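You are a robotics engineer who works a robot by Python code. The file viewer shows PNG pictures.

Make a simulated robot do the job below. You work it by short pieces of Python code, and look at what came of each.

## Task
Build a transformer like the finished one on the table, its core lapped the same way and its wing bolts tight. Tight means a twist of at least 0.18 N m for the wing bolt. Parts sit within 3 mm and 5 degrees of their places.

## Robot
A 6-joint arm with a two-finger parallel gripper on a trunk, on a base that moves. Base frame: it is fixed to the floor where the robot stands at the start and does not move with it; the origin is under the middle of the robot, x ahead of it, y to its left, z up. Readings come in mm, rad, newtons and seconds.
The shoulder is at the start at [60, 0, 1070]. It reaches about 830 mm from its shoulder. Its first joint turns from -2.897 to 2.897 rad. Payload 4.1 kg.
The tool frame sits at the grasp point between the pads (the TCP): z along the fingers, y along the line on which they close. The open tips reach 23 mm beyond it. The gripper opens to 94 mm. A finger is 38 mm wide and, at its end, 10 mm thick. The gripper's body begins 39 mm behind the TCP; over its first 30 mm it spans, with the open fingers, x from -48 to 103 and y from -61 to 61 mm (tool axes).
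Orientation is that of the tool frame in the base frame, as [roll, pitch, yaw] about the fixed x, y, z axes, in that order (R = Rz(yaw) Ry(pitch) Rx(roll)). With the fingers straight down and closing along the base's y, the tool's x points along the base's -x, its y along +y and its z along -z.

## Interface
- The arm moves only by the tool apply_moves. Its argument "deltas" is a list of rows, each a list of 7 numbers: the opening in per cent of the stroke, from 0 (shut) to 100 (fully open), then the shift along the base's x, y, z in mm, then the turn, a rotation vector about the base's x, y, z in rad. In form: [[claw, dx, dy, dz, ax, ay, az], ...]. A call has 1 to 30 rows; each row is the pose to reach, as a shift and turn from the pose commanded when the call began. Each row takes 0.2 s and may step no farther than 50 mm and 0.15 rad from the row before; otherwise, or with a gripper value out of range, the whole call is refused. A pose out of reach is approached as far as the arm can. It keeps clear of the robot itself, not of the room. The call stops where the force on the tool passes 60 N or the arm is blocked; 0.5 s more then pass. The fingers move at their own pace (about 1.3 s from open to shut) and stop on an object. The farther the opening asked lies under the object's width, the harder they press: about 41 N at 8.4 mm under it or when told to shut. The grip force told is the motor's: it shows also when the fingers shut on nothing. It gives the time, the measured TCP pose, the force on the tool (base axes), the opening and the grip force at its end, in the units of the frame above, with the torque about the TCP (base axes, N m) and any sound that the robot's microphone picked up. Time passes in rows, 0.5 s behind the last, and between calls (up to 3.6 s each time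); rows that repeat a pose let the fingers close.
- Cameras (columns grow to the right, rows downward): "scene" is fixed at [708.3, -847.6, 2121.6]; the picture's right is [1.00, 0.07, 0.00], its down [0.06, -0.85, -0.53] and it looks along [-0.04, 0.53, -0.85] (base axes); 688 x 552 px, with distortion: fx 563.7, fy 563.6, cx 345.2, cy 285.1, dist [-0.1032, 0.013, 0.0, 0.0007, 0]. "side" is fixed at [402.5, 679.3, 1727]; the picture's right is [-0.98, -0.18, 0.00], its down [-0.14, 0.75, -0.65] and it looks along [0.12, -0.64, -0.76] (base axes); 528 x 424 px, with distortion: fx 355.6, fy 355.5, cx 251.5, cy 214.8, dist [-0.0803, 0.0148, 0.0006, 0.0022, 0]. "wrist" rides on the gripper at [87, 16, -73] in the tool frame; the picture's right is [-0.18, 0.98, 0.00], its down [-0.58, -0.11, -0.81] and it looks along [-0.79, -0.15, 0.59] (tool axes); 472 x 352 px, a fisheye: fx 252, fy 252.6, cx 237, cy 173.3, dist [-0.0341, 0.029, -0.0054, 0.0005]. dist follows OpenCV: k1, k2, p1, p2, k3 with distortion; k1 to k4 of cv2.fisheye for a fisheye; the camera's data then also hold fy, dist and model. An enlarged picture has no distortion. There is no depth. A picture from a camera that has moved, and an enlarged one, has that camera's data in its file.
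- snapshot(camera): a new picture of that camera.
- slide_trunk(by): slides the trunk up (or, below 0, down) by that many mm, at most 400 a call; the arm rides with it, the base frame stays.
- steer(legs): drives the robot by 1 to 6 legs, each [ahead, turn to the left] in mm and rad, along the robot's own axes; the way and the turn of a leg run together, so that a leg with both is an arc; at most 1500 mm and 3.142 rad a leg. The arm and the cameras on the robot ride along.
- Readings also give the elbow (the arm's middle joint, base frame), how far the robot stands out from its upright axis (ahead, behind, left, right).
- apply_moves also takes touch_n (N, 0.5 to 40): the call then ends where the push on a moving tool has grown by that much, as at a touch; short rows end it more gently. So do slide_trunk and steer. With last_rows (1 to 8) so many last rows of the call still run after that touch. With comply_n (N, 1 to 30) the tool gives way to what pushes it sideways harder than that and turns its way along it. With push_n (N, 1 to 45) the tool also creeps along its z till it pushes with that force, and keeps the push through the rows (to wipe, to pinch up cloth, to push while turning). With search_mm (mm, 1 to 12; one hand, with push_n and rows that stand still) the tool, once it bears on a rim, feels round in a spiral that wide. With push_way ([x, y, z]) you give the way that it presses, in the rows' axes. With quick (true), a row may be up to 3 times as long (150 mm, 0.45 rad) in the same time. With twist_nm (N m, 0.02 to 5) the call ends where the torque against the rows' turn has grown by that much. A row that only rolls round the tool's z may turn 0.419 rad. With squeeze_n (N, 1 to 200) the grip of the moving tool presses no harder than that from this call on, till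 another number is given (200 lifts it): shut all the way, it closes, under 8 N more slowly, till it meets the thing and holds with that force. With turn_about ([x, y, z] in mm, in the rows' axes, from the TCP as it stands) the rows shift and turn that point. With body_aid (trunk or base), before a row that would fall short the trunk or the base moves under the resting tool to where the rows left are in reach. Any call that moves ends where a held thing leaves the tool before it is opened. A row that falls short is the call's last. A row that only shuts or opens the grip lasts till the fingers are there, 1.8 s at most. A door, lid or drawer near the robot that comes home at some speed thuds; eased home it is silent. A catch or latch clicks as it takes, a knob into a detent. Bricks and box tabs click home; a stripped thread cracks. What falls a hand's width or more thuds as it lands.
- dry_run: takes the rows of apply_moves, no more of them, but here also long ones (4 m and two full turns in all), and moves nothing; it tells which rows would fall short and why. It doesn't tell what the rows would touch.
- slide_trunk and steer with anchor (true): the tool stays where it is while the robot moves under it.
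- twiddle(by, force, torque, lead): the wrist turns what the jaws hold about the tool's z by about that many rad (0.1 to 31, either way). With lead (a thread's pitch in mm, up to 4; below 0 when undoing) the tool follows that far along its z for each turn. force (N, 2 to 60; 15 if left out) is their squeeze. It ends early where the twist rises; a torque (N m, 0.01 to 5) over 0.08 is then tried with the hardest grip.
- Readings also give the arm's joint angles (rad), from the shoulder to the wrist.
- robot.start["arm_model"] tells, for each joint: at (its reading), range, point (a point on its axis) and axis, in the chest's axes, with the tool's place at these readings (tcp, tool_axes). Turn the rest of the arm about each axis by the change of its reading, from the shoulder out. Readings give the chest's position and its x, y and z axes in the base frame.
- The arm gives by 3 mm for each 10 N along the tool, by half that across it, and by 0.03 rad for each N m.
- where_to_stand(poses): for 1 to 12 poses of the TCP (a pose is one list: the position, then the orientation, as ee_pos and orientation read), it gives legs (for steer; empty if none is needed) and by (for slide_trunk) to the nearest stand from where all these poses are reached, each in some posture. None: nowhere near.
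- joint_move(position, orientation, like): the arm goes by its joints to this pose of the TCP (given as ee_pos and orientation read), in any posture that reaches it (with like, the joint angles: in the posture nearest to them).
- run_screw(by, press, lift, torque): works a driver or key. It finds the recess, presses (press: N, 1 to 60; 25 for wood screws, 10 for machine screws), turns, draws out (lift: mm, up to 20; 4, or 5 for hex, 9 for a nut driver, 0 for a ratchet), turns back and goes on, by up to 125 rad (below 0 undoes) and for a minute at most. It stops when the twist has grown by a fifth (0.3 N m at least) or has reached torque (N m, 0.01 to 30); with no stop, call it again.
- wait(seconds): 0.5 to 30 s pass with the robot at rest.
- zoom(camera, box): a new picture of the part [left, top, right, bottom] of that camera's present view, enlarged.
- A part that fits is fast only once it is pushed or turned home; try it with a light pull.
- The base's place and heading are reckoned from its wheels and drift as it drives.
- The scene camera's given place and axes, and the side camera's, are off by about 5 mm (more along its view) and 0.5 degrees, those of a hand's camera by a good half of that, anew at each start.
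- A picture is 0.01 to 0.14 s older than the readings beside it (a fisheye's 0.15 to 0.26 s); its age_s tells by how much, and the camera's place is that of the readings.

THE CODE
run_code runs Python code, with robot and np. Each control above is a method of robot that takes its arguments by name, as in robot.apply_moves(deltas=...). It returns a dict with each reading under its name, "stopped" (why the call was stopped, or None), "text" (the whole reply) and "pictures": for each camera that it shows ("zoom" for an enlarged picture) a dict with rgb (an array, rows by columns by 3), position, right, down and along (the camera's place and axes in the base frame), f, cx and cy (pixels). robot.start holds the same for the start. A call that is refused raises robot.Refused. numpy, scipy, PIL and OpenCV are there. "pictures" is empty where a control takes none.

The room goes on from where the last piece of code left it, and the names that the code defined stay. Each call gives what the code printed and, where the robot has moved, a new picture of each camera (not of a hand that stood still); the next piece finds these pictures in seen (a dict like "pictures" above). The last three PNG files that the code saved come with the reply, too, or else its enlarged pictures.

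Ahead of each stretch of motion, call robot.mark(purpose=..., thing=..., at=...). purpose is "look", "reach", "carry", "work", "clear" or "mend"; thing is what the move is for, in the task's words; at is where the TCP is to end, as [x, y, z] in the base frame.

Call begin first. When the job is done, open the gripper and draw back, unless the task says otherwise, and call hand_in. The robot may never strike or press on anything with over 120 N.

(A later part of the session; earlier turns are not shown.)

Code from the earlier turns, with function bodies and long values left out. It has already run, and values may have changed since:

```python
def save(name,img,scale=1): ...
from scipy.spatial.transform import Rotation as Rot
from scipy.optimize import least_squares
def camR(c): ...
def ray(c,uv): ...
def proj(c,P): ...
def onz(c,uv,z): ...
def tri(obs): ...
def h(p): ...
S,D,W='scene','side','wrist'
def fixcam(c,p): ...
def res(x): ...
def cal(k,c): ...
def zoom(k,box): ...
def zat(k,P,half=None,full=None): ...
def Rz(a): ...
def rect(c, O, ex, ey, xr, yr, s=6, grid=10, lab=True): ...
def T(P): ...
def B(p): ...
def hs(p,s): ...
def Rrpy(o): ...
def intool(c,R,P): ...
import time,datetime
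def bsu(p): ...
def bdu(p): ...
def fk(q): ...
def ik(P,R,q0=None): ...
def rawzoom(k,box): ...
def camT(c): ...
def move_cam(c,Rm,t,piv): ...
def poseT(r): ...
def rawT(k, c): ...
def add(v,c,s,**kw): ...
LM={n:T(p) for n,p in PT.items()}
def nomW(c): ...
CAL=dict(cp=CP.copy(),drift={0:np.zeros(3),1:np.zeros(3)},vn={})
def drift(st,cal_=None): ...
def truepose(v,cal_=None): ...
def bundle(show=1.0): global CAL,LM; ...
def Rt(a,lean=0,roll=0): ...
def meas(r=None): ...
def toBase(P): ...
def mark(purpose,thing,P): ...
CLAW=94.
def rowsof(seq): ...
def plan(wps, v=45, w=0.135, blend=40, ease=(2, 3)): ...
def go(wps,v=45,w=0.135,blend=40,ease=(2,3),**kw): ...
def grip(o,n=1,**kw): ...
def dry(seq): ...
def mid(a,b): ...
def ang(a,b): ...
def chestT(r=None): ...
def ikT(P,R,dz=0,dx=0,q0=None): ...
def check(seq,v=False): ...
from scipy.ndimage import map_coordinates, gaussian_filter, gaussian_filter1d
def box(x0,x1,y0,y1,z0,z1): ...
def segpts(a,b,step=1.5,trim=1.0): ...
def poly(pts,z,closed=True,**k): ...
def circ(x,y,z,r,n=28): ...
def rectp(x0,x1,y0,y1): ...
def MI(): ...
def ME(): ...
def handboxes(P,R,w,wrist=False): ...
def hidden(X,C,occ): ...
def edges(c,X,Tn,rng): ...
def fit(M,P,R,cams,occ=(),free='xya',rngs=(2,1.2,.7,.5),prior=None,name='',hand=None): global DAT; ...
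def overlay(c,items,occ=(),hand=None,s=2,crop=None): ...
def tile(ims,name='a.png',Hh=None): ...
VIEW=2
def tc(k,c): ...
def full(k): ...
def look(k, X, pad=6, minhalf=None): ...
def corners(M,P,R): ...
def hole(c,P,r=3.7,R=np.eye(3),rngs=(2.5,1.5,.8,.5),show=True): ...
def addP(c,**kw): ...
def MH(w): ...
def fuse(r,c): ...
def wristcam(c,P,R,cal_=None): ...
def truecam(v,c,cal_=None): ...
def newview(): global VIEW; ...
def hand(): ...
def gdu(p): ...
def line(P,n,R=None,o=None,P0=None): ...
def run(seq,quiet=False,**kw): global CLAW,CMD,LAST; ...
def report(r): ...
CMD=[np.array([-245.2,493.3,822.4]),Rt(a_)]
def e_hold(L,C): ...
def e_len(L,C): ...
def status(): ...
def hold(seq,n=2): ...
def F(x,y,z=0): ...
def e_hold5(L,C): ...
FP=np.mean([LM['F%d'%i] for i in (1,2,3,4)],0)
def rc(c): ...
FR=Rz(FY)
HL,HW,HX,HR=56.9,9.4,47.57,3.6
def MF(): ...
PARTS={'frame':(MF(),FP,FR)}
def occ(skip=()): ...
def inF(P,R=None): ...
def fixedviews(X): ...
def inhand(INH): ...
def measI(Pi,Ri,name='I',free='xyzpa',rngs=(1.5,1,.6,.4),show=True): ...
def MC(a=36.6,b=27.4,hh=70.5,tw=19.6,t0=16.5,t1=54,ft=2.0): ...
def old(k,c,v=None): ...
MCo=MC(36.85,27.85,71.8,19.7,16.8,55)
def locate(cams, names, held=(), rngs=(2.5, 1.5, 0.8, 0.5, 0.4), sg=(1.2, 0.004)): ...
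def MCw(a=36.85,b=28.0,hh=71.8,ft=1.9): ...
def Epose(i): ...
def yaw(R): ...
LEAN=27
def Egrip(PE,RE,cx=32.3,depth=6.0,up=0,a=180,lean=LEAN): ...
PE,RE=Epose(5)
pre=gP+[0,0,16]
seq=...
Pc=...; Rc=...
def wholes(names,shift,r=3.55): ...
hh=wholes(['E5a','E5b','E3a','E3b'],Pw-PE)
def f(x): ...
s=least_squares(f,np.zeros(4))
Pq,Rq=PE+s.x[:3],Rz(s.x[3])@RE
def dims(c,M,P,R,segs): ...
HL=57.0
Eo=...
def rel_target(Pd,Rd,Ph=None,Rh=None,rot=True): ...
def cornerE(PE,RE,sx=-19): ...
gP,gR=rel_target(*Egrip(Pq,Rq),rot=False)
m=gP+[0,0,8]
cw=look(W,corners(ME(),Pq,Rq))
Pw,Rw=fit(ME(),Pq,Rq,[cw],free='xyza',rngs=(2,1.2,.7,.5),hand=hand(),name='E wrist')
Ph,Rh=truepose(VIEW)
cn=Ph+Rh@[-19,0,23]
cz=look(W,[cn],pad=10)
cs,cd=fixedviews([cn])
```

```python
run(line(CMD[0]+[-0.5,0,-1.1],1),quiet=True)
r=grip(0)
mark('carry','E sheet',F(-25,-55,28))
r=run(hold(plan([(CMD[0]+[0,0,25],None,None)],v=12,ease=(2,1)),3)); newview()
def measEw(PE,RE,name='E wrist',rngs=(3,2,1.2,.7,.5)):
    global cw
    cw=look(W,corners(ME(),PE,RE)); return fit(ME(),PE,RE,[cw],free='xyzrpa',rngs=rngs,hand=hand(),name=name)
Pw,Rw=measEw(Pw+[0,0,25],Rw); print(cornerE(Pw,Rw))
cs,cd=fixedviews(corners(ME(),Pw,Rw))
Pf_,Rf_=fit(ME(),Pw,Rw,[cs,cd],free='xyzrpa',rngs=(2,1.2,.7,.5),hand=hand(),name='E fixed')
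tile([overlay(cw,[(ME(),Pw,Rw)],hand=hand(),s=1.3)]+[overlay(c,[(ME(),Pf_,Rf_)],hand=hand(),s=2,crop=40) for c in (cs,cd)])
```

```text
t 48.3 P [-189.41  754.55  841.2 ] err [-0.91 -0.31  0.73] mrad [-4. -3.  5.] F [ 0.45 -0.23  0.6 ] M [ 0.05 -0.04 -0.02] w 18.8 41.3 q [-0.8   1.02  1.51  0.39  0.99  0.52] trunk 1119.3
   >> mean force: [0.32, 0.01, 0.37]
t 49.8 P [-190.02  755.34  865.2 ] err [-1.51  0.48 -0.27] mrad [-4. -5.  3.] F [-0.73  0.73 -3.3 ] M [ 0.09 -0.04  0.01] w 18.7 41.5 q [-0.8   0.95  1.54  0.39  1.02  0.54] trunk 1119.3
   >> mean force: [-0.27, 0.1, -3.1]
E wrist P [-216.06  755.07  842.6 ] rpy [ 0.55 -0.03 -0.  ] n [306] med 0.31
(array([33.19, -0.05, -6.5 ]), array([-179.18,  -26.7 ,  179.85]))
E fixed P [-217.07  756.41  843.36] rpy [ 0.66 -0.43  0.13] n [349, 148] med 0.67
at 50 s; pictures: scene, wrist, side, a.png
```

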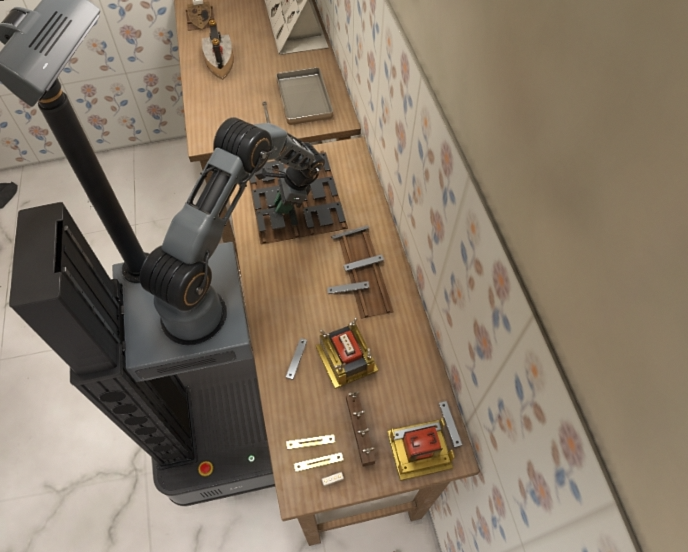

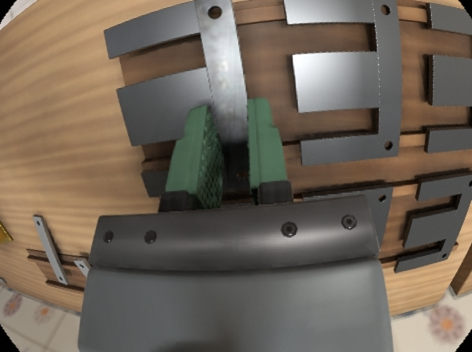

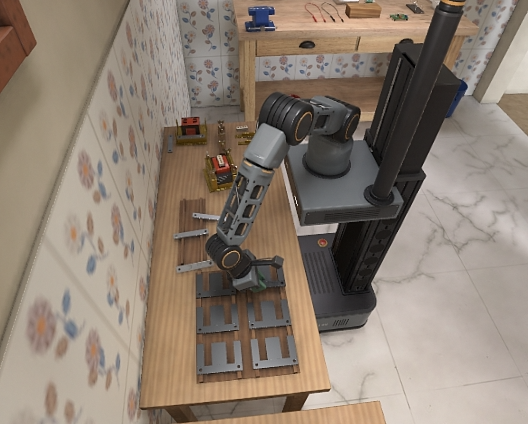

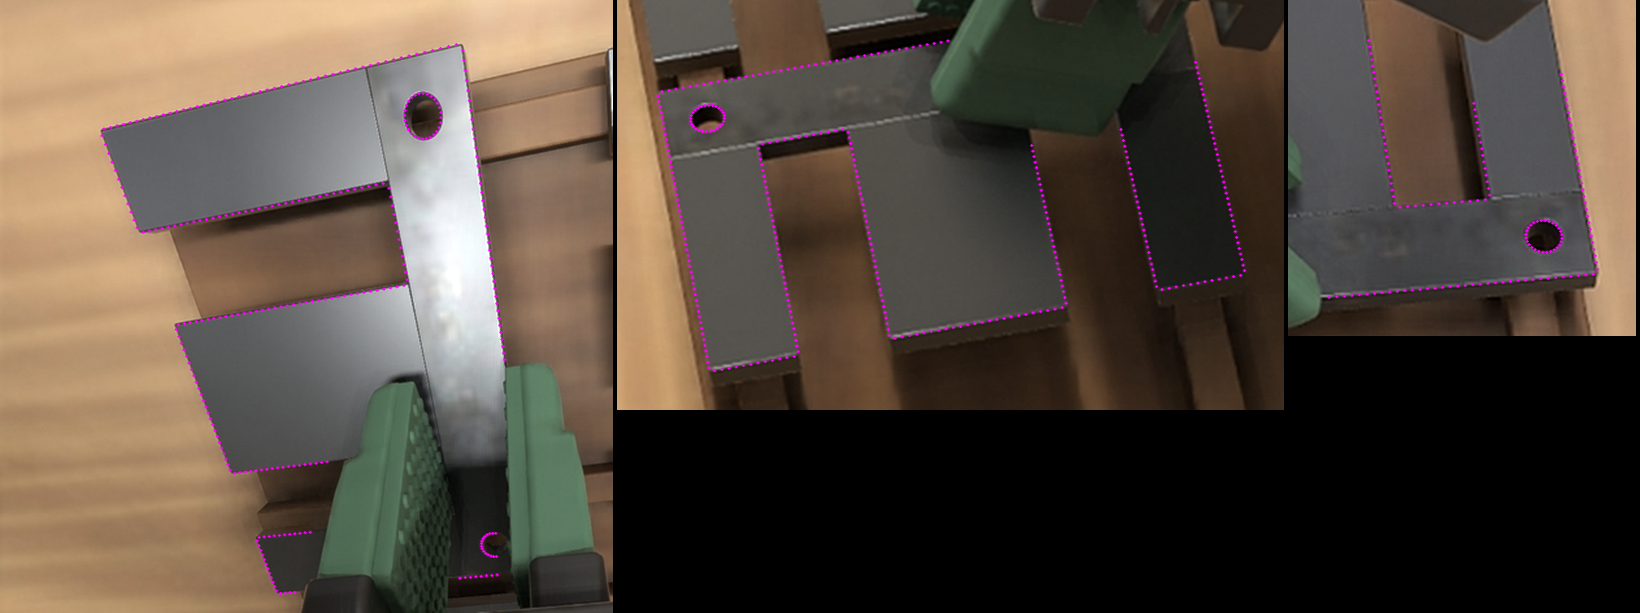

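```python
Ph,Rh=truepose(VIEW); INH=((Pw-Ph)@Rh,Rh.T@Rw)
def handfor(P,R,INH): Rh=R@INH[1].T; return P-Rh@INH[0],Rh
def Eplace(side,layer,out,dz=0,x=0,pitch=0):
    # side -1: from the right (-y). pitch>0: legs up
    R=FR@Rz(180 if side<0 else 0)@Rot.from_euler('x',-pitch,degrees=True).as_matrix()
    return F(x,side*(38.3+out),6.03*layer+dz),R
tP,tR=handfor(*Eplace(-1,1,80,dz=2.5),INH); print(tP)
seq=hold(plan([(CMD[0]+[0,-5,50],None,None),([-150,600,985],Rt(150,27),None),([-110,300,1000],Rt(85,27),None),([-70,20,990],Rt(20,27),None),(tP+[-8,-6,85],tR,None),(tP,None,None)],blend=[25,80,80,60,40],ease=(2,4)))
if check(seq):
    mark('carry','E sheet',handfor(*Eplace(-1,1,17),INH)[0]); r=run(seq); newview()
    PE,RE=inhand(INH)
    Pw,Rw=measEw(PE,RE); print(cornerE(Pw,Rw))
    cs,cd=fixedviews(np.vstack([corners(ME(),PE,RE),F(-60,-30,30),F(60,-30,30)]))
    PE,RE=fit(ME(),Pw,Rw,[cs,cd],occ(),free='xyzrpa',rngs=(2,1.2,.7,.5),hand=hand(),name='E fixed'); print(inF(PE,RE),inF(Pw,Rw))
    cw2=look(W,[F(-60,-30,0),F(45,-30,0),F(45,-70,0),F(-30,-70,0),F(0,-28,50)])
    its=[(ME(),PE,RE),PARTS['frame'],PARTS['coil']]
    tile([overlay(cs,its,occ(),hand(),s=1.6,crop=20),overlay(cd,its,occ(),hand(),s=1.6,crop=20),overlay(cw2,its,occ(),hand(),s=1.6)])
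```

```text
[ -26.69 -117.66  854.27]
rows 32 wrist dist 367..628 ik err 0.0 margins [1.88 0.72 0.39 2.22 0.93 1.11] max dq [0.11 0.15 0.23 0.05 0.04 0.13] end [0.97 1.34 0.   0.77 0.53 0.83 1.87]
t 56.7 P [ -26.72 -116.68  853.4 ] err [-0.03  0.98 -0.87] mrad [2. 6. 4.] F [ 0.58 -0.17 -3.5 ] M [-0.08  0.06  0.02] w 18.7 40.9 q [0.97 1.34 0.78 0.52 0.83 1.87] trunk 1119.3
   >> mean force: [-0.11, 0.24, -3.09]
E wrist P [  -0.27 -117.29  829.4 ] rpy [ -1.43  -1.29 179.57] n [306] med 0.69
(array([33.51, -0.37, -6.14]), array([ 179.28,  -27.63, -179.67]))
E fixed P [  -0.6  -116.99  830.01] rpy [ -0.29  -0.39 179.47] n [103, 243] med 0.25
(array([  -0.48, -117.54,    6.86]), array([  -0.29,   -0.39, -179.7 ])) (array([  -0.14, -117.84,    6.25]), array([  -1.43,   -1.29, -179.6 ]))
at 57 s; pictures: scene, wrist, side, a.png
```

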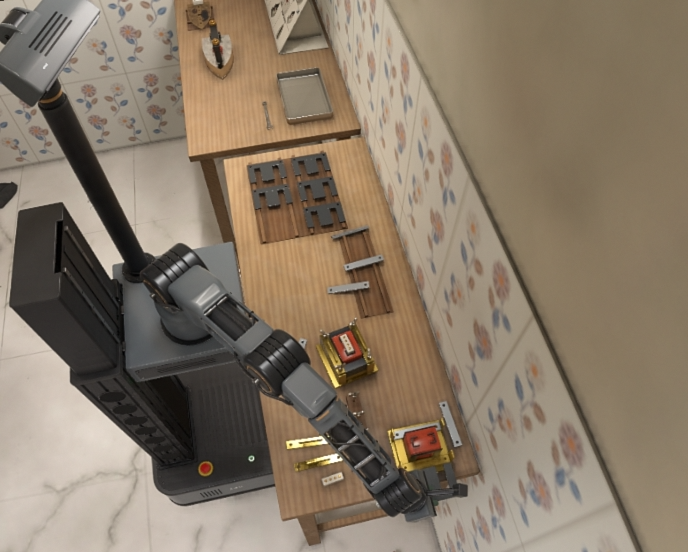

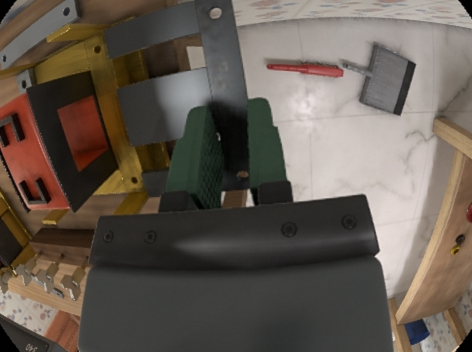

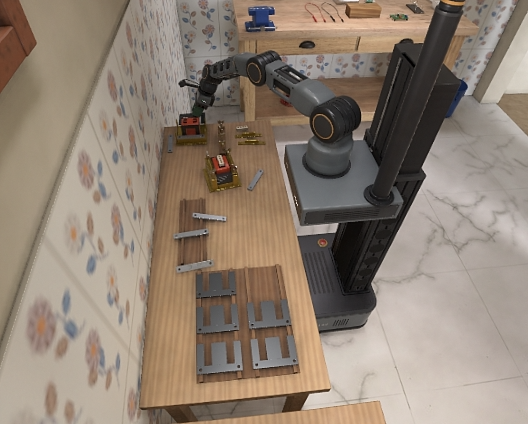

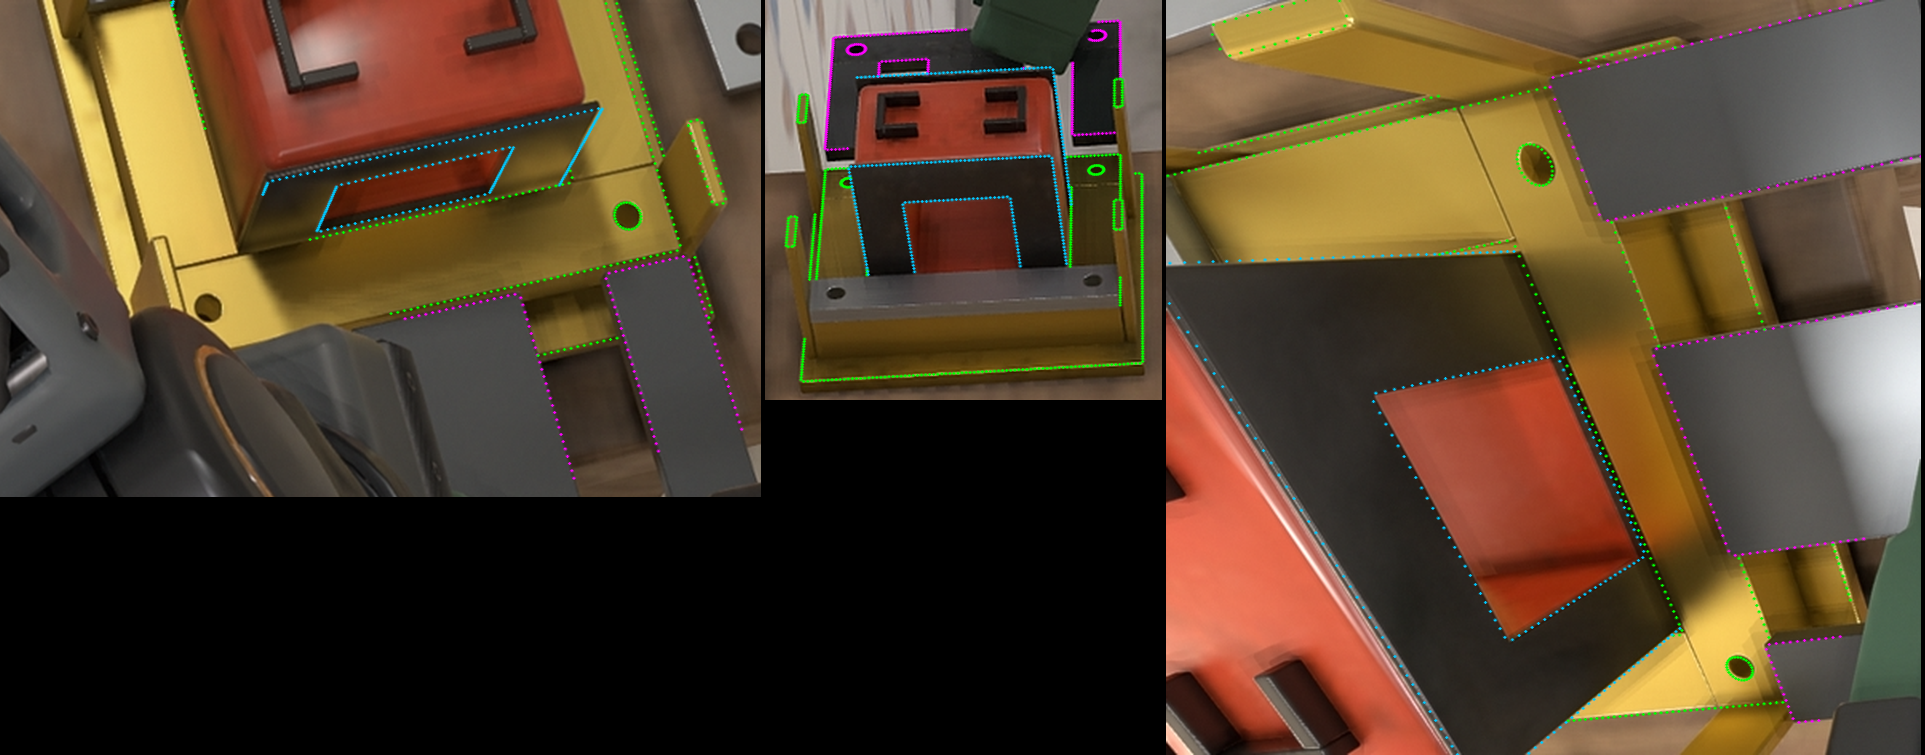

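```python
def lerp(P,R,n,o=None,P0=None,R0=None):
    P0=CMD[0] if P0 is None else np.array(P0,float); R0=CMD[1] if R0 is None else R0; v=Rot.from_matrix(R@R0.T).as_rotvec()
    return [(P0+(np.array(P,float)-P0)*(i+1)/n,Rot.from_rotvec(v*(i+1)/n).as_matrix()@R0,CLAW if o is None else o) for i in range(n)]
def servo(P,R,Pd,Rd,Ph=None):
    # commanded hand pose that takes the held thing from (P,R) to (Pd,Rd)
    Ph=truepose(VIEW)[0] if Ph is None else Ph; dR=Rd@R.T
    return CMD[0]+(Pd+dR@(Ph-P))-Ph,dR@CMD[1]
def stack(): return [n for n in PARTS]
def measE(PE,RE,side,show=True,rngs=(1.5,1,.6,.4)):
    global cs,cd,cw,cw2
    cs,cd=fixedviews(np.vstack([corners(ME(),PE,RE),F(-60,side*30,30),F(60,side*30,30)]))
    Ph,Rh=truepose(VIEW)
    cw=look(W,corners(ME(),PE,RE)); cw2=look(W,[F(-60,side*10,0),F(60,side*10,0),F(60,side*60,0),F(-60,side*60,0),F(0,side*28,50)])
    P1,R1=fit(ME(),PE,RE,[cs,cd],occ(),free='xyzrpa',rngs=rngs,hand=hand(),name='E fixed',prior=np.array([2,2,2,.4,.4,.6])/2)
    locate([cw2],list(PARTS),[(ME(),(P1-Ph)@Rh,Rh.T@R1)],rngs=(1.5,.8,.5,.4),sg=(1.0,.0015))
    cw=rc(cw)
    P2,R2=fit(ME(),P1,R1,[cs,cd,cw,cw2],occ(),free='xyzrpa',rngs=(.8,.5,.4),hand=hand(),name='E all')
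    for P,R in ((P1,R1),(P2,R2)): print('   back',*inF(P,R),'tips under',*[inF(P+R@[x,-66.7,-6]) for x in (-57,0,57)])
    if show:
        its=[(ME(),P2,R2),PARTS['frame'],PARTS['coil']]
        tile([overlay(cs,its,occ(),hand(),s=1.3,crop=10),overlay(cd,its,occ(),hand(),s=1.3,crop=10),overlay(cw2,its,occ(),hand(),s=1.2)])
    return P2,R2
Pd,Rd=Eplace(-1,1,77.3,dz=2.2,x=-0.2)
Rd=Rz(yaw(Rd)-yaw(RE))@RE
tP,tR=servo(PE,RE,Pd,Rd); print(tP-CMD[0])
r=run(hold(lerp(tP,tR,2)),touch_n=3); newview()
PE,RE=measE(Pd,Rd,-1)
```

```text
[0.31 2.08 1.37]
t 57.8 P [ -24.99 -114.99  856.2 ] err [1.39 0.59 0.56] mrad [4. 3. 0.] F [-0.38  0.11 -2.  ] M [-0.06  0.07 -0.03] w 18.7 40.8 q [0.97 1.32 0.8  0.53 0.82 1.87] trunk 1119.3
   >> mean force: [-0.4, -0.08, -3.19]
E fixed P [   0.93 -114.37  830.99] rpy [ -0.24  -0.09 178.83] n [105, 211] med 0.68
hand [ -26.11 -114.88  855.52] inF [ -26.01 -115.81   32.36] corr [-0.39  0.09 -1.02] [-1.2  0.3  0.7] vs cmd [ 0.27  0.7  -0.13] [2.1 2.6 0.3] n [581] med 0.89
E all P [   0.92 -114.48  830.15] rpy [ -1.74  -0.21 178.92] n [106, 228, 232, 148] med 0.66
   back [   1.02 -114.91    7.84] [ -0.24  -0.09 179.66] tips under [ 58.41 -48.53   2.03] [  1.41 -48.18   2.12] [-55.59 -47.84   2.21]
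   back [   1.   -115.02    6.99] [ -1.74  -0.21 179.75] tips under [ 58.28 -48.42   2.81] [  1.28 -48.17   3.02] [-55.72 -47.92   3.23]
at 58 s; pictures: scene, wrist, side, a.png
```

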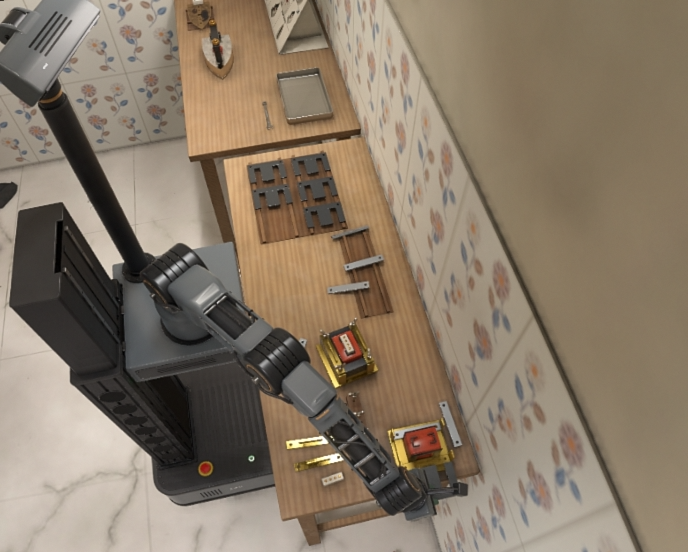

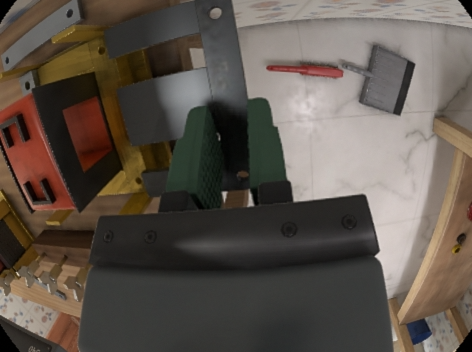

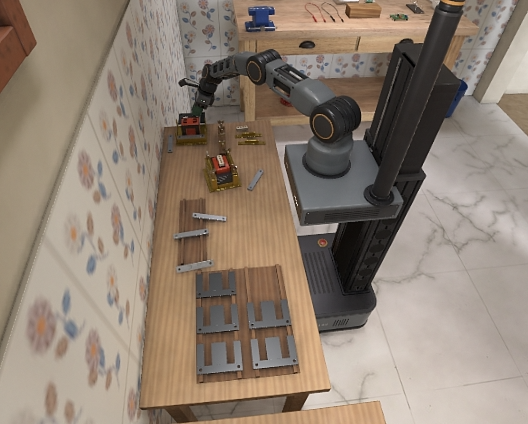

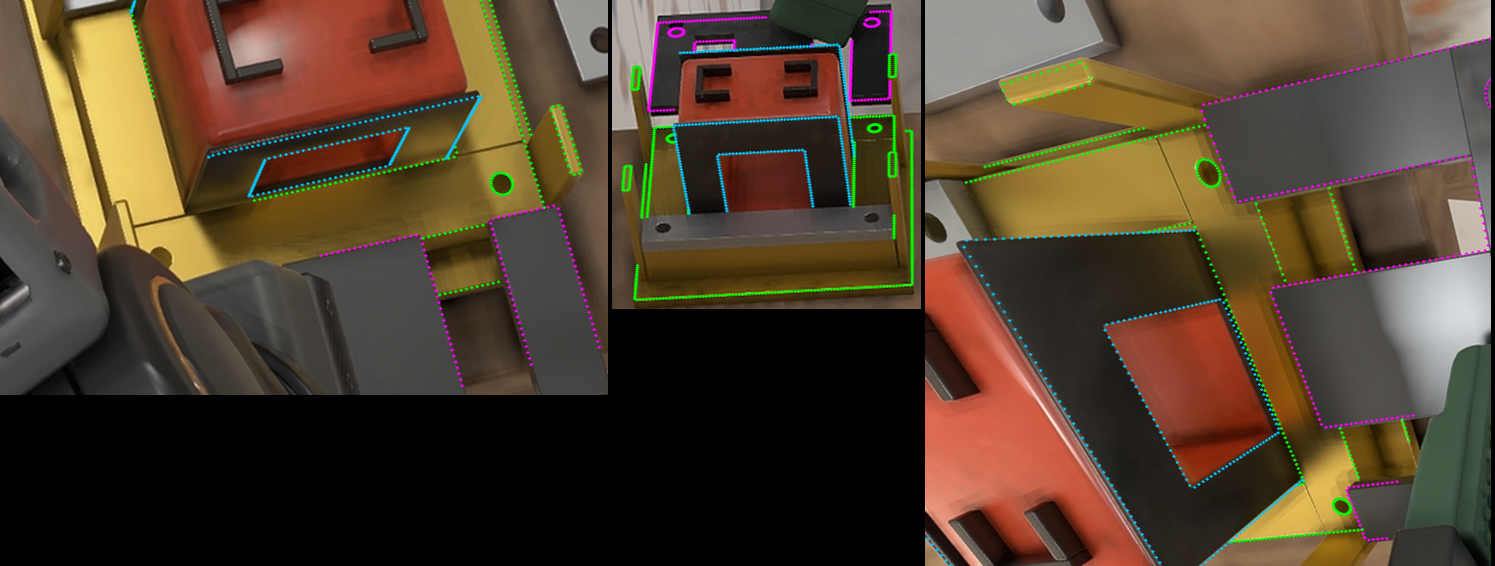

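```python
p=CMD[0].copy(); ey=FR[:,1]; ex=FR[:,0]
Pd=PE-0.75*ex+0.3*ey; Rd=Rz(0.15)@RE
tP,tR=servo(PE,RE,Pd,Rd)
seq=lerp(tP,tR,2)+lerp(tP+3*ey,tR,4,P0=tP,R0=tR)+lerp(tP+15*ey,tR,6,P0=tP+3*ey,R0=tR)+lerp(tP+16.5*ey,tR,2,P0=tP+15*ey,R0=tR)
r=run(hold(seq,1),touch_n=3); newview()
PE,RE=measE(Pd+(CMD[0]-tP),Rd@Rot.from_euler('x',1.2,degrees=True).as_matrix(),-1)
```

```text
t 61.0 P [-26.55 -99.67 854.6 ] err [ 0.34 -0.83 -1.04] mrad [ 4.  3. -2.] F [ 0.01  0.41 -3.  ] M [-0.03  0.1   0.02] w 18.7 41.1 q [0.95 1.26 0.92 0.56 0.76 1.84] trunk 1119.3
E fixed P [  1.01 -97.16 829.75] rpy [ -1.6    0.1  179.17] n [104, 176] med 0.61
hand [ -26.49 -100.41  855.96] inF [ -26.6  -101.34   32.81] corr [ 0.98 -1.31  0.86] [ 0.4 -0.4  3. ] vs cmd [ 0.4  -1.56  0.31] [4.1 2.2 1. ] n [445] med 0.68
E all P [  0.7  -97.14 830.13] rpy [ -0.64   0.29 178.93] n [103, 182, 169, 165] med 0.86
   back [  0.85 -97.7    6.6 ] [ -1.6   0.1 180. ] tips under [ 57.86 -30.86   2.55] [  0.86 -30.86   2.46] [-56.14 -30.86   2.36]
   back [  0.54 -97.69   6.97] [ -0.64   0.29 179.76] tips under [ 57.85 -31.17   2.01] [  0.85 -30.92   1.72] [-56.15 -30.68   1.43]
at 61 s; pictures: scene, wrist, side, a.png
```

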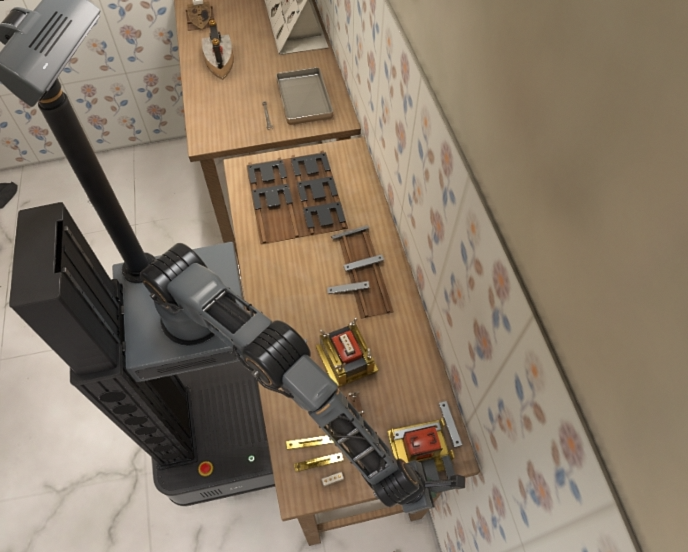

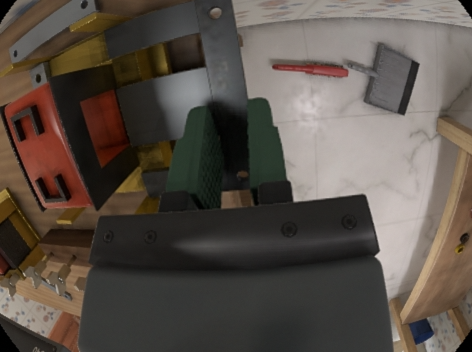

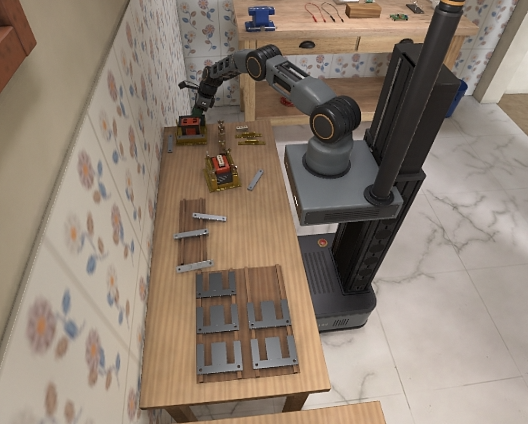

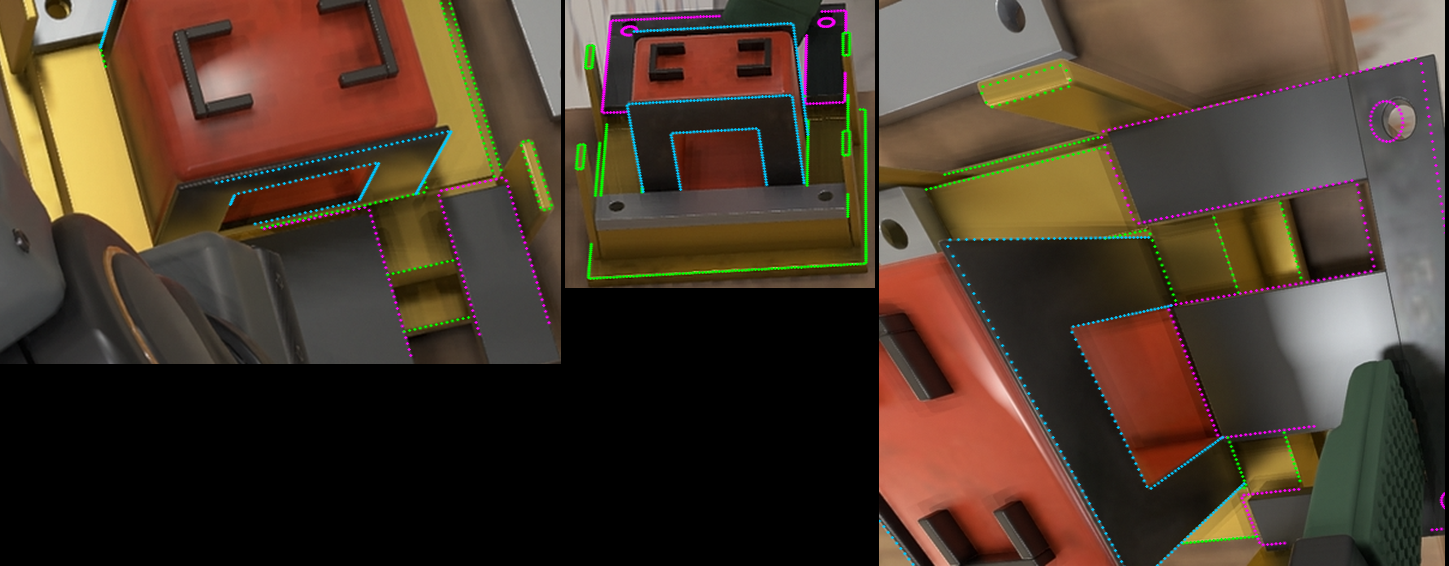

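```python
def gradimg(c):
    if '_g' not in c:
        f=gaussian_filter(np.sqrt(c['rgb'].astype(np.float32)/255),(1.0,1.0,0)); c['_g']=(np.gradient(f,axis=1),np.gradient(f,axis=0))
    return c['_g']
def score(c,X,Tn,shifts):
    gx,gy=gradimg(c); u=proj(c,X); t=proj(c,X+.2*Tn)-u; t/=np.linalg.norm(t,axis=1)[:,None]; Hh,Ww=gx.shape[:2]
    J=np.stack([proj(c,X+d)-u for d in np.eye(3)],-1)
    q=u[None]+np.einsum('nij,sj->sni',J,shifts); ok=(q[...,0]>1)&(q[...,0]<Ww-2)&(q[...,1]>1)&(q[...,1]<Hh-2)
    a=np.clip(np.round(q[...,0]).astype(int),0,Ww-1); b=np.clip(np.round(q[...,1]).astype(int),0,Hh-1)
    g=np.linalg.norm(-gx[b,a]*t[None,:,1,None]+gy[b,a]*t[None,:,0,None],axis=-1)
    return (np.minimum(g,0.03)*ok).sum(1)
def grid(rx,ry,rz,st=.3): return np.array(np.meshgrid(*[np.arange(-round(v/st),round(v/st)+1)*st for v in (rx,ry,rz)])).reshape(3,-1).T
def coarse(M,P,R,cams,oc,hand=None,rng=(3,3,0)):
    G=grid(*rng); sc=0; X=M['e'][:,:3]@R.T+P; Tn=M['e'][:,3:]@R.T
    for c in cams:
        v=~hidden(X,c['position'],list(oc)+[(P,R,M['b'])]+(handboxes(*hand,wrist=c['k']==W) if hand else []))
        if v.sum()>3: sc=sc+score(c,X[v],Tn[v],G)
    return P+G[np.argmax(sc)]
def world(names): return np.vstack([np.c_[PARTS[n][0]['e'][:,:3]@PARTS[n][2].T+PARTS[n][1],PARTS[n][0]['e'][:,3:]@PARTS[n][2].T] for n in names])
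def joint(M,INH,wc,fc,names=None,rngs=(1.2,.8,.5,.4),sg=(1.0,.002),sgi=(1,.01),rng0=(2.4,2.4,1.2)):
    # hand pose and in-hand pose together; wrist pictures wc, fixed pictures fc
    e=world(names or list(PARTS)); x=np.zeros(12); CAL['vn'][VIEW]=np.zeros(6); Ph,Rh,w=hand(); d={}
    for c in wc: c.update(wristcam({},Ph,Rh))
    def un(x):
        P,R=truepose(VIEW,dict(CAL,vn={VIEW:x[:6]})); p=INH[0]+x[6:9]; r=Rot.from_rotvec(x[9:]).as_matrix()@INH[1]
        return P,R,P+R@p,R@r,(p,r)
    Ph,Rh,Po,Ro,_=un(x); G=grid(*rng0); sc=-0.02*(G**2).sum(1); X=M['e'][:,:3]@Ro.T+Po; Tn=M['e'][:,3:]@Ro.T
    for c in wc+fc:
        oc=occ()+handboxes(Ph,Rh,w,c['k']==W)+[(Po,Ro,M['b'])]
        if c['k']==W: v=~hidden(e[:,:3],c['position'],oc); sc=sc+(score(c,e[v,:3],e[v,3:],-G) if v.sum()>3 else 0)
        else: v=~hidden(X,c['position'],oc); sc=sc+(score(c,X[v],Tn[v],G) if v.sum()>3 else 0)
    x[:3]=G[np.argmax(sc)]
    for rng in rngs:
        Ph,Rh,Po,Ro,_=un(x); X=M['e'][:,:3]@Ro.T+Po; Tn=M['e'][:,3:]@Ro.T; dat=[]
        for c in wc+fc:
            isw=c['k']==W
            if isw: c.update(wristcam({},Ph,Rh))
            oc=occ()+handboxes(Ph,Rh,w,isw)+[(Po,Ro,M['b'])]
            for st,(A,Tt) in ((0,(X,Tn)),(1,(e[:,:3],e[:,3:])))[:2 if isw else 1]:
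                v=np.where(~hidden(A,c['position'],oc))[0]
                if len(v)<3: continue
                q,n,s_,ok,b=edges(c,A[v],Tt[v],rng)
                if ok.sum(): dat.append((c,st,v[ok],q[ok],n[ok],s_[ok]))
        def f(y):
            P,R,Po,Ro,_=un(y); r=[y/np.repeat([*sg,*sgi],3)*3]; cams={id(c):(wristcam(c,P,R) if c['k']==W else c) for c in wc+fc}
            for c,st,v,q,n,s_ in dat: r.append(((proj(cams[id(c)],e[v,:3] if st else M['e'][v,:3]@Ro.T+Po)-q)*n).sum(1)/np.maximum(s_*.15,.5))
            r=np.concatenate(r); k=max(1,rng*1.5); r[12:]=np.sign(r[12:])*k*np.sqrt(np.log1p((r[12:]/k)**2)); return r
        s=least_squares(f,x,x_scale=np.repeat([1,.01,1,.01],3),max_nfev=12); x=s.x
    CAL['vn'][VIEW]=x[:6]; Ph,Rh,Po,Ro,I2=un(x)
    for c in wc: c.update(wristcam({},Ph,Rh))
    print('hand-cmd',Ph-CMD[0],np.round(Rot.from_matrix(Rh@CMD[1].T).as_rotvec()*1000),'corr',x[:3],np.round(x[3:6]*1000),'inhand',x[6:9],np.round(x[9:]*1000),'n',[len(d[2]) for d in dat],'med',np.round(np.median(np.abs(s.fun)),2))
    return Po,Ro,I2
def measE(side,show=True):
    global cs,cd,cw,cw2,INH
    PE,RE=inhand(INH)
    cs,cd=fixedviews(np.vstack([corners(ME(),PE,RE),F(-60,side*30,30),F(60,side*30,30)]))
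    cw=look(W,corners(ME(),PE,RE)); cw2=look(W,[F(-60,side*10,0),F(60,side*10,0),F(60,side*60,0),F(-60,side*60,0),F(0,side*28,50)])
    P,R,INH=joint(ME(),INH,[cw,cw2],[cs,cd],sgi=(.5,.004))
    print('   back',*inF(P,R),'tips under',*[inF(P+R@[x,-66.7,-6]) for x in (-57,0,57)])
    if show:
        its=[(ME(),P,R),PARTS['frame'],PARTS['coil']]
        tile([overlay(cs,its,occ(),hand(),s=1.2,crop=10),overlay(cd,its,occ(),hand(),s=1.2,crop=10),overlay(cw2,its,occ(),hand(),s=1.2)])
    return P,R
t0=time.time(); PE,RE=measE(-1); print(time.time()-t0)
```

```text
hand-cmd [ 0.48 -0.94 -0.33] [6. 3. 0.] corr [ 1.05 -0.69  0.22] [2. 0. 2.] inhand [-0.01  0.21  0.47] [ 8. -4.  5.] n [301, 305, 241, 434, 78, 215] med 0.78
   back [   0.14 -100.55    9.07] [ -0.89  -0.39 179.86] tips under [ 57.27 -33.9    3.72] [  0.28 -33.76   4.11] [-56.72 -33.62   4.49]
8.581623315811157
at 61 s; pictures: a.png
```

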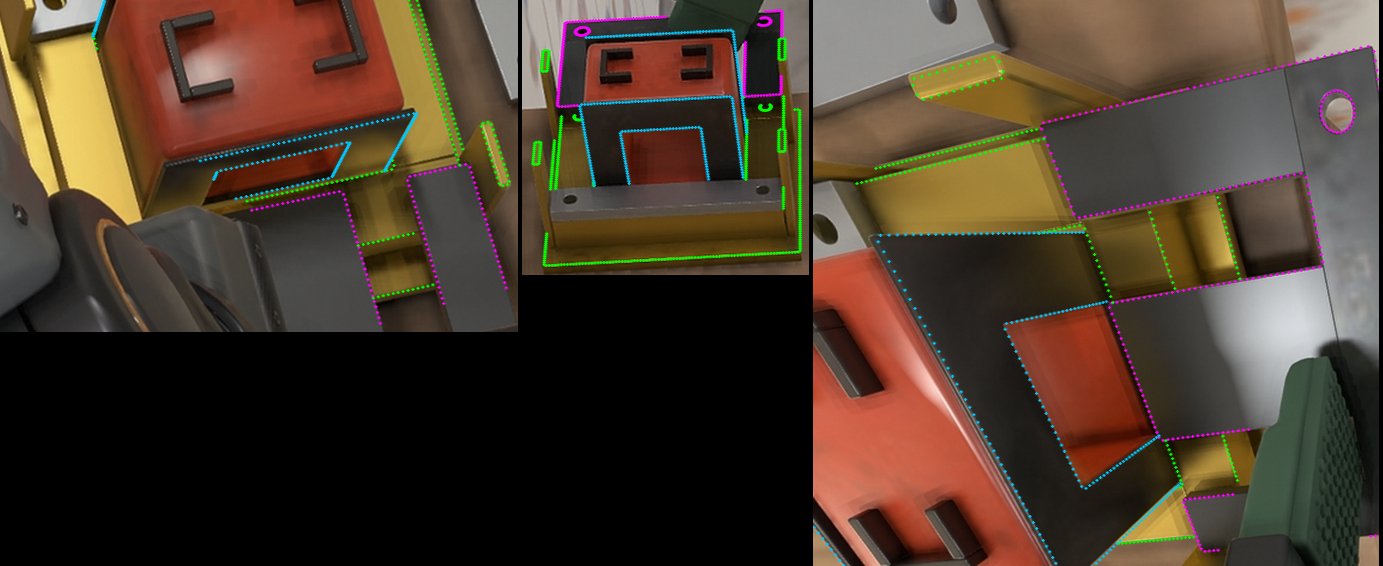

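```python
Pd,Rd=Eplace(-1,1,17.8,dz=1.5,x=-0.2)
Rd=Rot.from_rotvec(FR@np.radians([-0.4,-0.2,0])).as_matrix()@RE   # half of the seen tilt
tP,tR=servo(PE,RE,Pd,Rd); d=tP-CMD[0]; print(inF(FP+d))
m=CMD[0]-0.5*ex+3*ey+[0,0,-.5]; m2=m+6*ey+[0,0,-.3]
seq=lerp(m,tR,3)+lerp(m2,tR,4,P0=m,R0=tR)+lerp(tP-2*ey,tR,8,P0=m2,R0=tR)+lerp(tP,tR,2,P0=tP-2*ey,R0=tR)
r=run(hold(seq),touch_n=3); newview()
PE,RE=measE(-1)
```

```text
[-0.42 44.61 -1.63]
t 65.0 P [-25.86 -53.49 853.9 ] err [ 0.81  0.74 -0.11] mrad [6. 3. 6.] F [-0.84 -1.11 -3.6 ] M [-0.04  0.03 -0.01] w 18.7 41.3 q [0.91 1.14 1.19 0.66 0.62 1.75] trunk 1119.3
   >> mean force: [-0.54, -0.2, -2.74]
hand-cmd [1.26 0.18 0.05] [5. 3. 6.] corr [ 0.83 -0.59  0.4 ] [1. 1. 1.] inhand [-0.31 -0.36  0.11] [-3.  0. -2.] n [188, 240, 186, 133, 45, 226] med 0.58
   back [  0.33 -54.49   7.67] [  -0.23   -0.17 -179.8 ] tips under [57.09 12.43  1.78] [ 0.09 12.23  1.94] [-56.91  12.04   2.11]
at 65 s; pictures: scene, wrist, side, a.png
```

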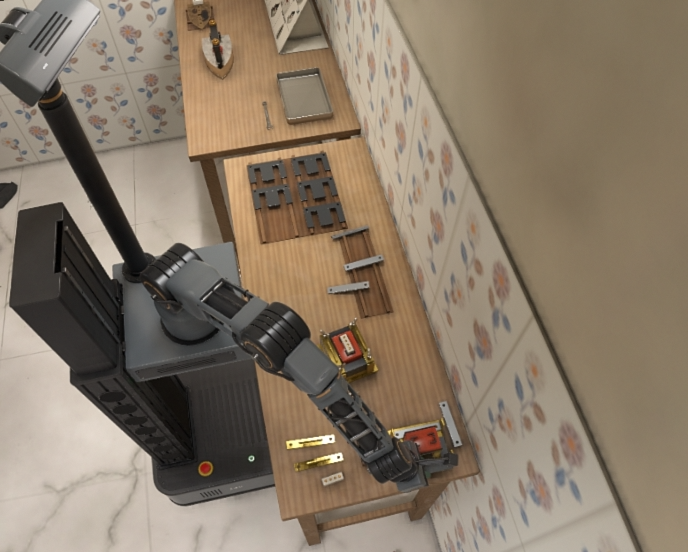

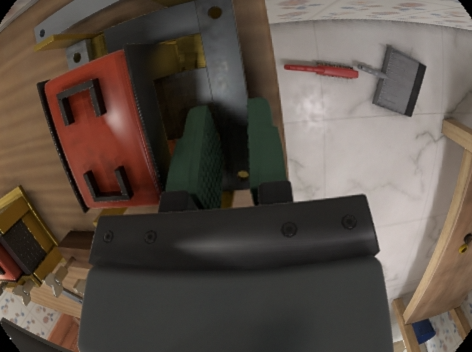

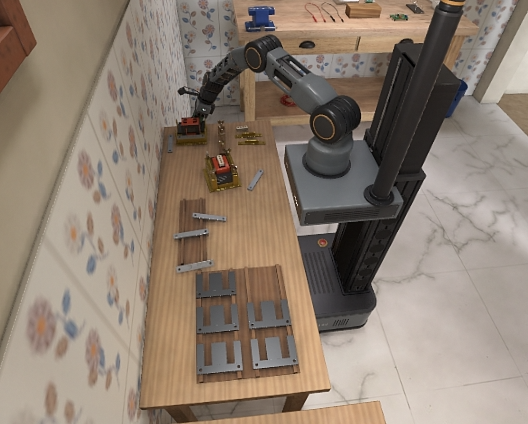

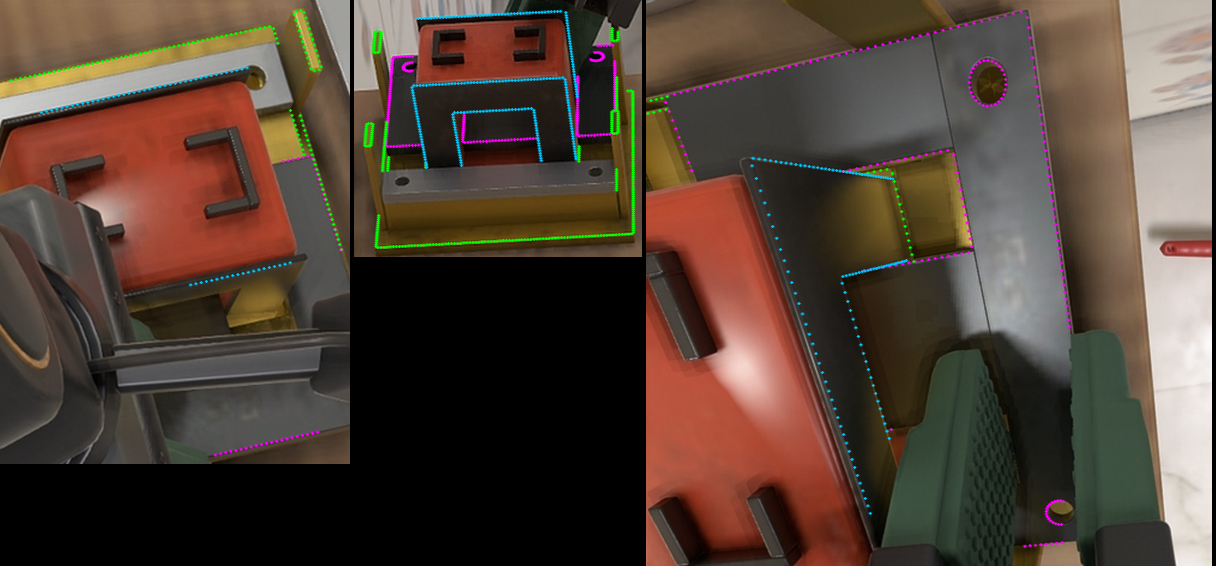

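```python
r=run(line(CMD[0]-1.2*ey-0.3*ex+[0,0,-1.5],2))
mark('clear','E sheet',CMD[0]+[0,0,60])
r=grip(23.5)
cI=mid('InA','InB'); aI=ang('InA','InB'); print(cI,aI)
pre=np.array([cI[0],cI[1],836.5])
seq=hold(plan([(CMD[0]+[0,0,14],None,None),(CMD[0]+[-10,-4,75],None,None),([-90,40,975],Rt(20,15),28),([-205,225,945],Rt(aI),30),(pre+[17,-3,45],None,None),(pre,None,None)],blend=[5,30,70,40,15]))
if check(seq):
    mark('reach','I sheet',[cI[0],cI[1],823]); r=run(seq); newview()
    cs,cd=fixedviews(np.vstack([corners(ME(),PE,RE),corners(*PARTS['frame'])]))
    PE,RE=Eplace(-1,1,17.5); PE=coarse(ME(),PE,RE,[cs,cd],occ(),hand()); PE,RE=fit(ME(),PE,RE,[cs,cd],occ(),free='xyza',rngs=(.8,.5,.4),hand=hand(),name='E1'); print(inF(PE,RE))
    PARTS['E1']=(ME(),PE,RE)
    Pi,Ri=cI,Rz(aI); cw=look(W,corners(MI(),Pi,Ri)); Pi=coarse(MI(),Pi,Ri,[cw],[],hand()); Pi,Ri=fit(MI(),Pi,Ri,[cw],free='xyza',rngs=(1,.6,.4),hand=hand(),name='I wrist'); print(hand()[0])
    tile([overlay(cs,[PARTS['E1'],PARTS['frame'],PARTS['coil']],occ(),hand(),s=1.5,crop=10),overlay(cw,[(MI(),Pi,Ri)],hand=hand(),s=1.2)])
```

```text
t 65.6 P [-26.25 -55.25 853.5 ] err [0.73 0.18 0.99] mrad [5. 1. 2.] F [ 1.96 -0.77 -2.4 ] M [-0.05  0.05 -0.02] w 18.7 41.0 q [0.91 1.14 1.19 0.66 0.62 1.74] trunk 1119.3
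t 66.4 P [-26.21 -55.47 853.5 ] err [ 0.77 -0.04  0.99] mrad [4. 3. 2.] F [-0.51  0.04  0.3 ] M [ 0.03 -0.02 -0.01] w 23.5 0.0 q [0.91 1.15 1.19 0.66 0.62 1.75] trunk 1119.3
   >> mean force: [0.48, 0.06, -1.38]
[-239.26  295.48  806.14] 60.24061460004462
rows 18 wrist dist 262..575 ik err 0.0 margins [1.94 0.95 0.02 2.21 1.28 1.22] max dq [0.09 0.12 0.13 0.08 0.14 0.09] end [ 0.41  0.63  0.    2.54  0.   -0.03  1.69]
t 70.3 P [-241.27  295.99  836.9 ] err [-2.01  0.5   0.4 ] mrad [ 0.  1. -5.] F [ 0.55 -0.26 -0.7 ] M [0.   0.01 0.02] w 30.3 0.0 q [ 0.41  0.63  2.54  0.01 -0.03  1.69] trunk 1119.3
   >> mean force: [0.36, 0.07, -0.19]
E1 P [  0.36 -55.37 828.95] rpy [  0.     0.   179.28] n [339, 230] med 0.56
(array([ -0.4 , -55.92,   5.79]), array([   0.  ,    0.  , -179.89]))
I wrist P [-239.25  293.84  805.97] rpy [ 0.    0.   60.45] n [198] med 0.44
[-241.3   295.42  837.07]
at 70 s; pictures: scene, wrist, side, a.png
```

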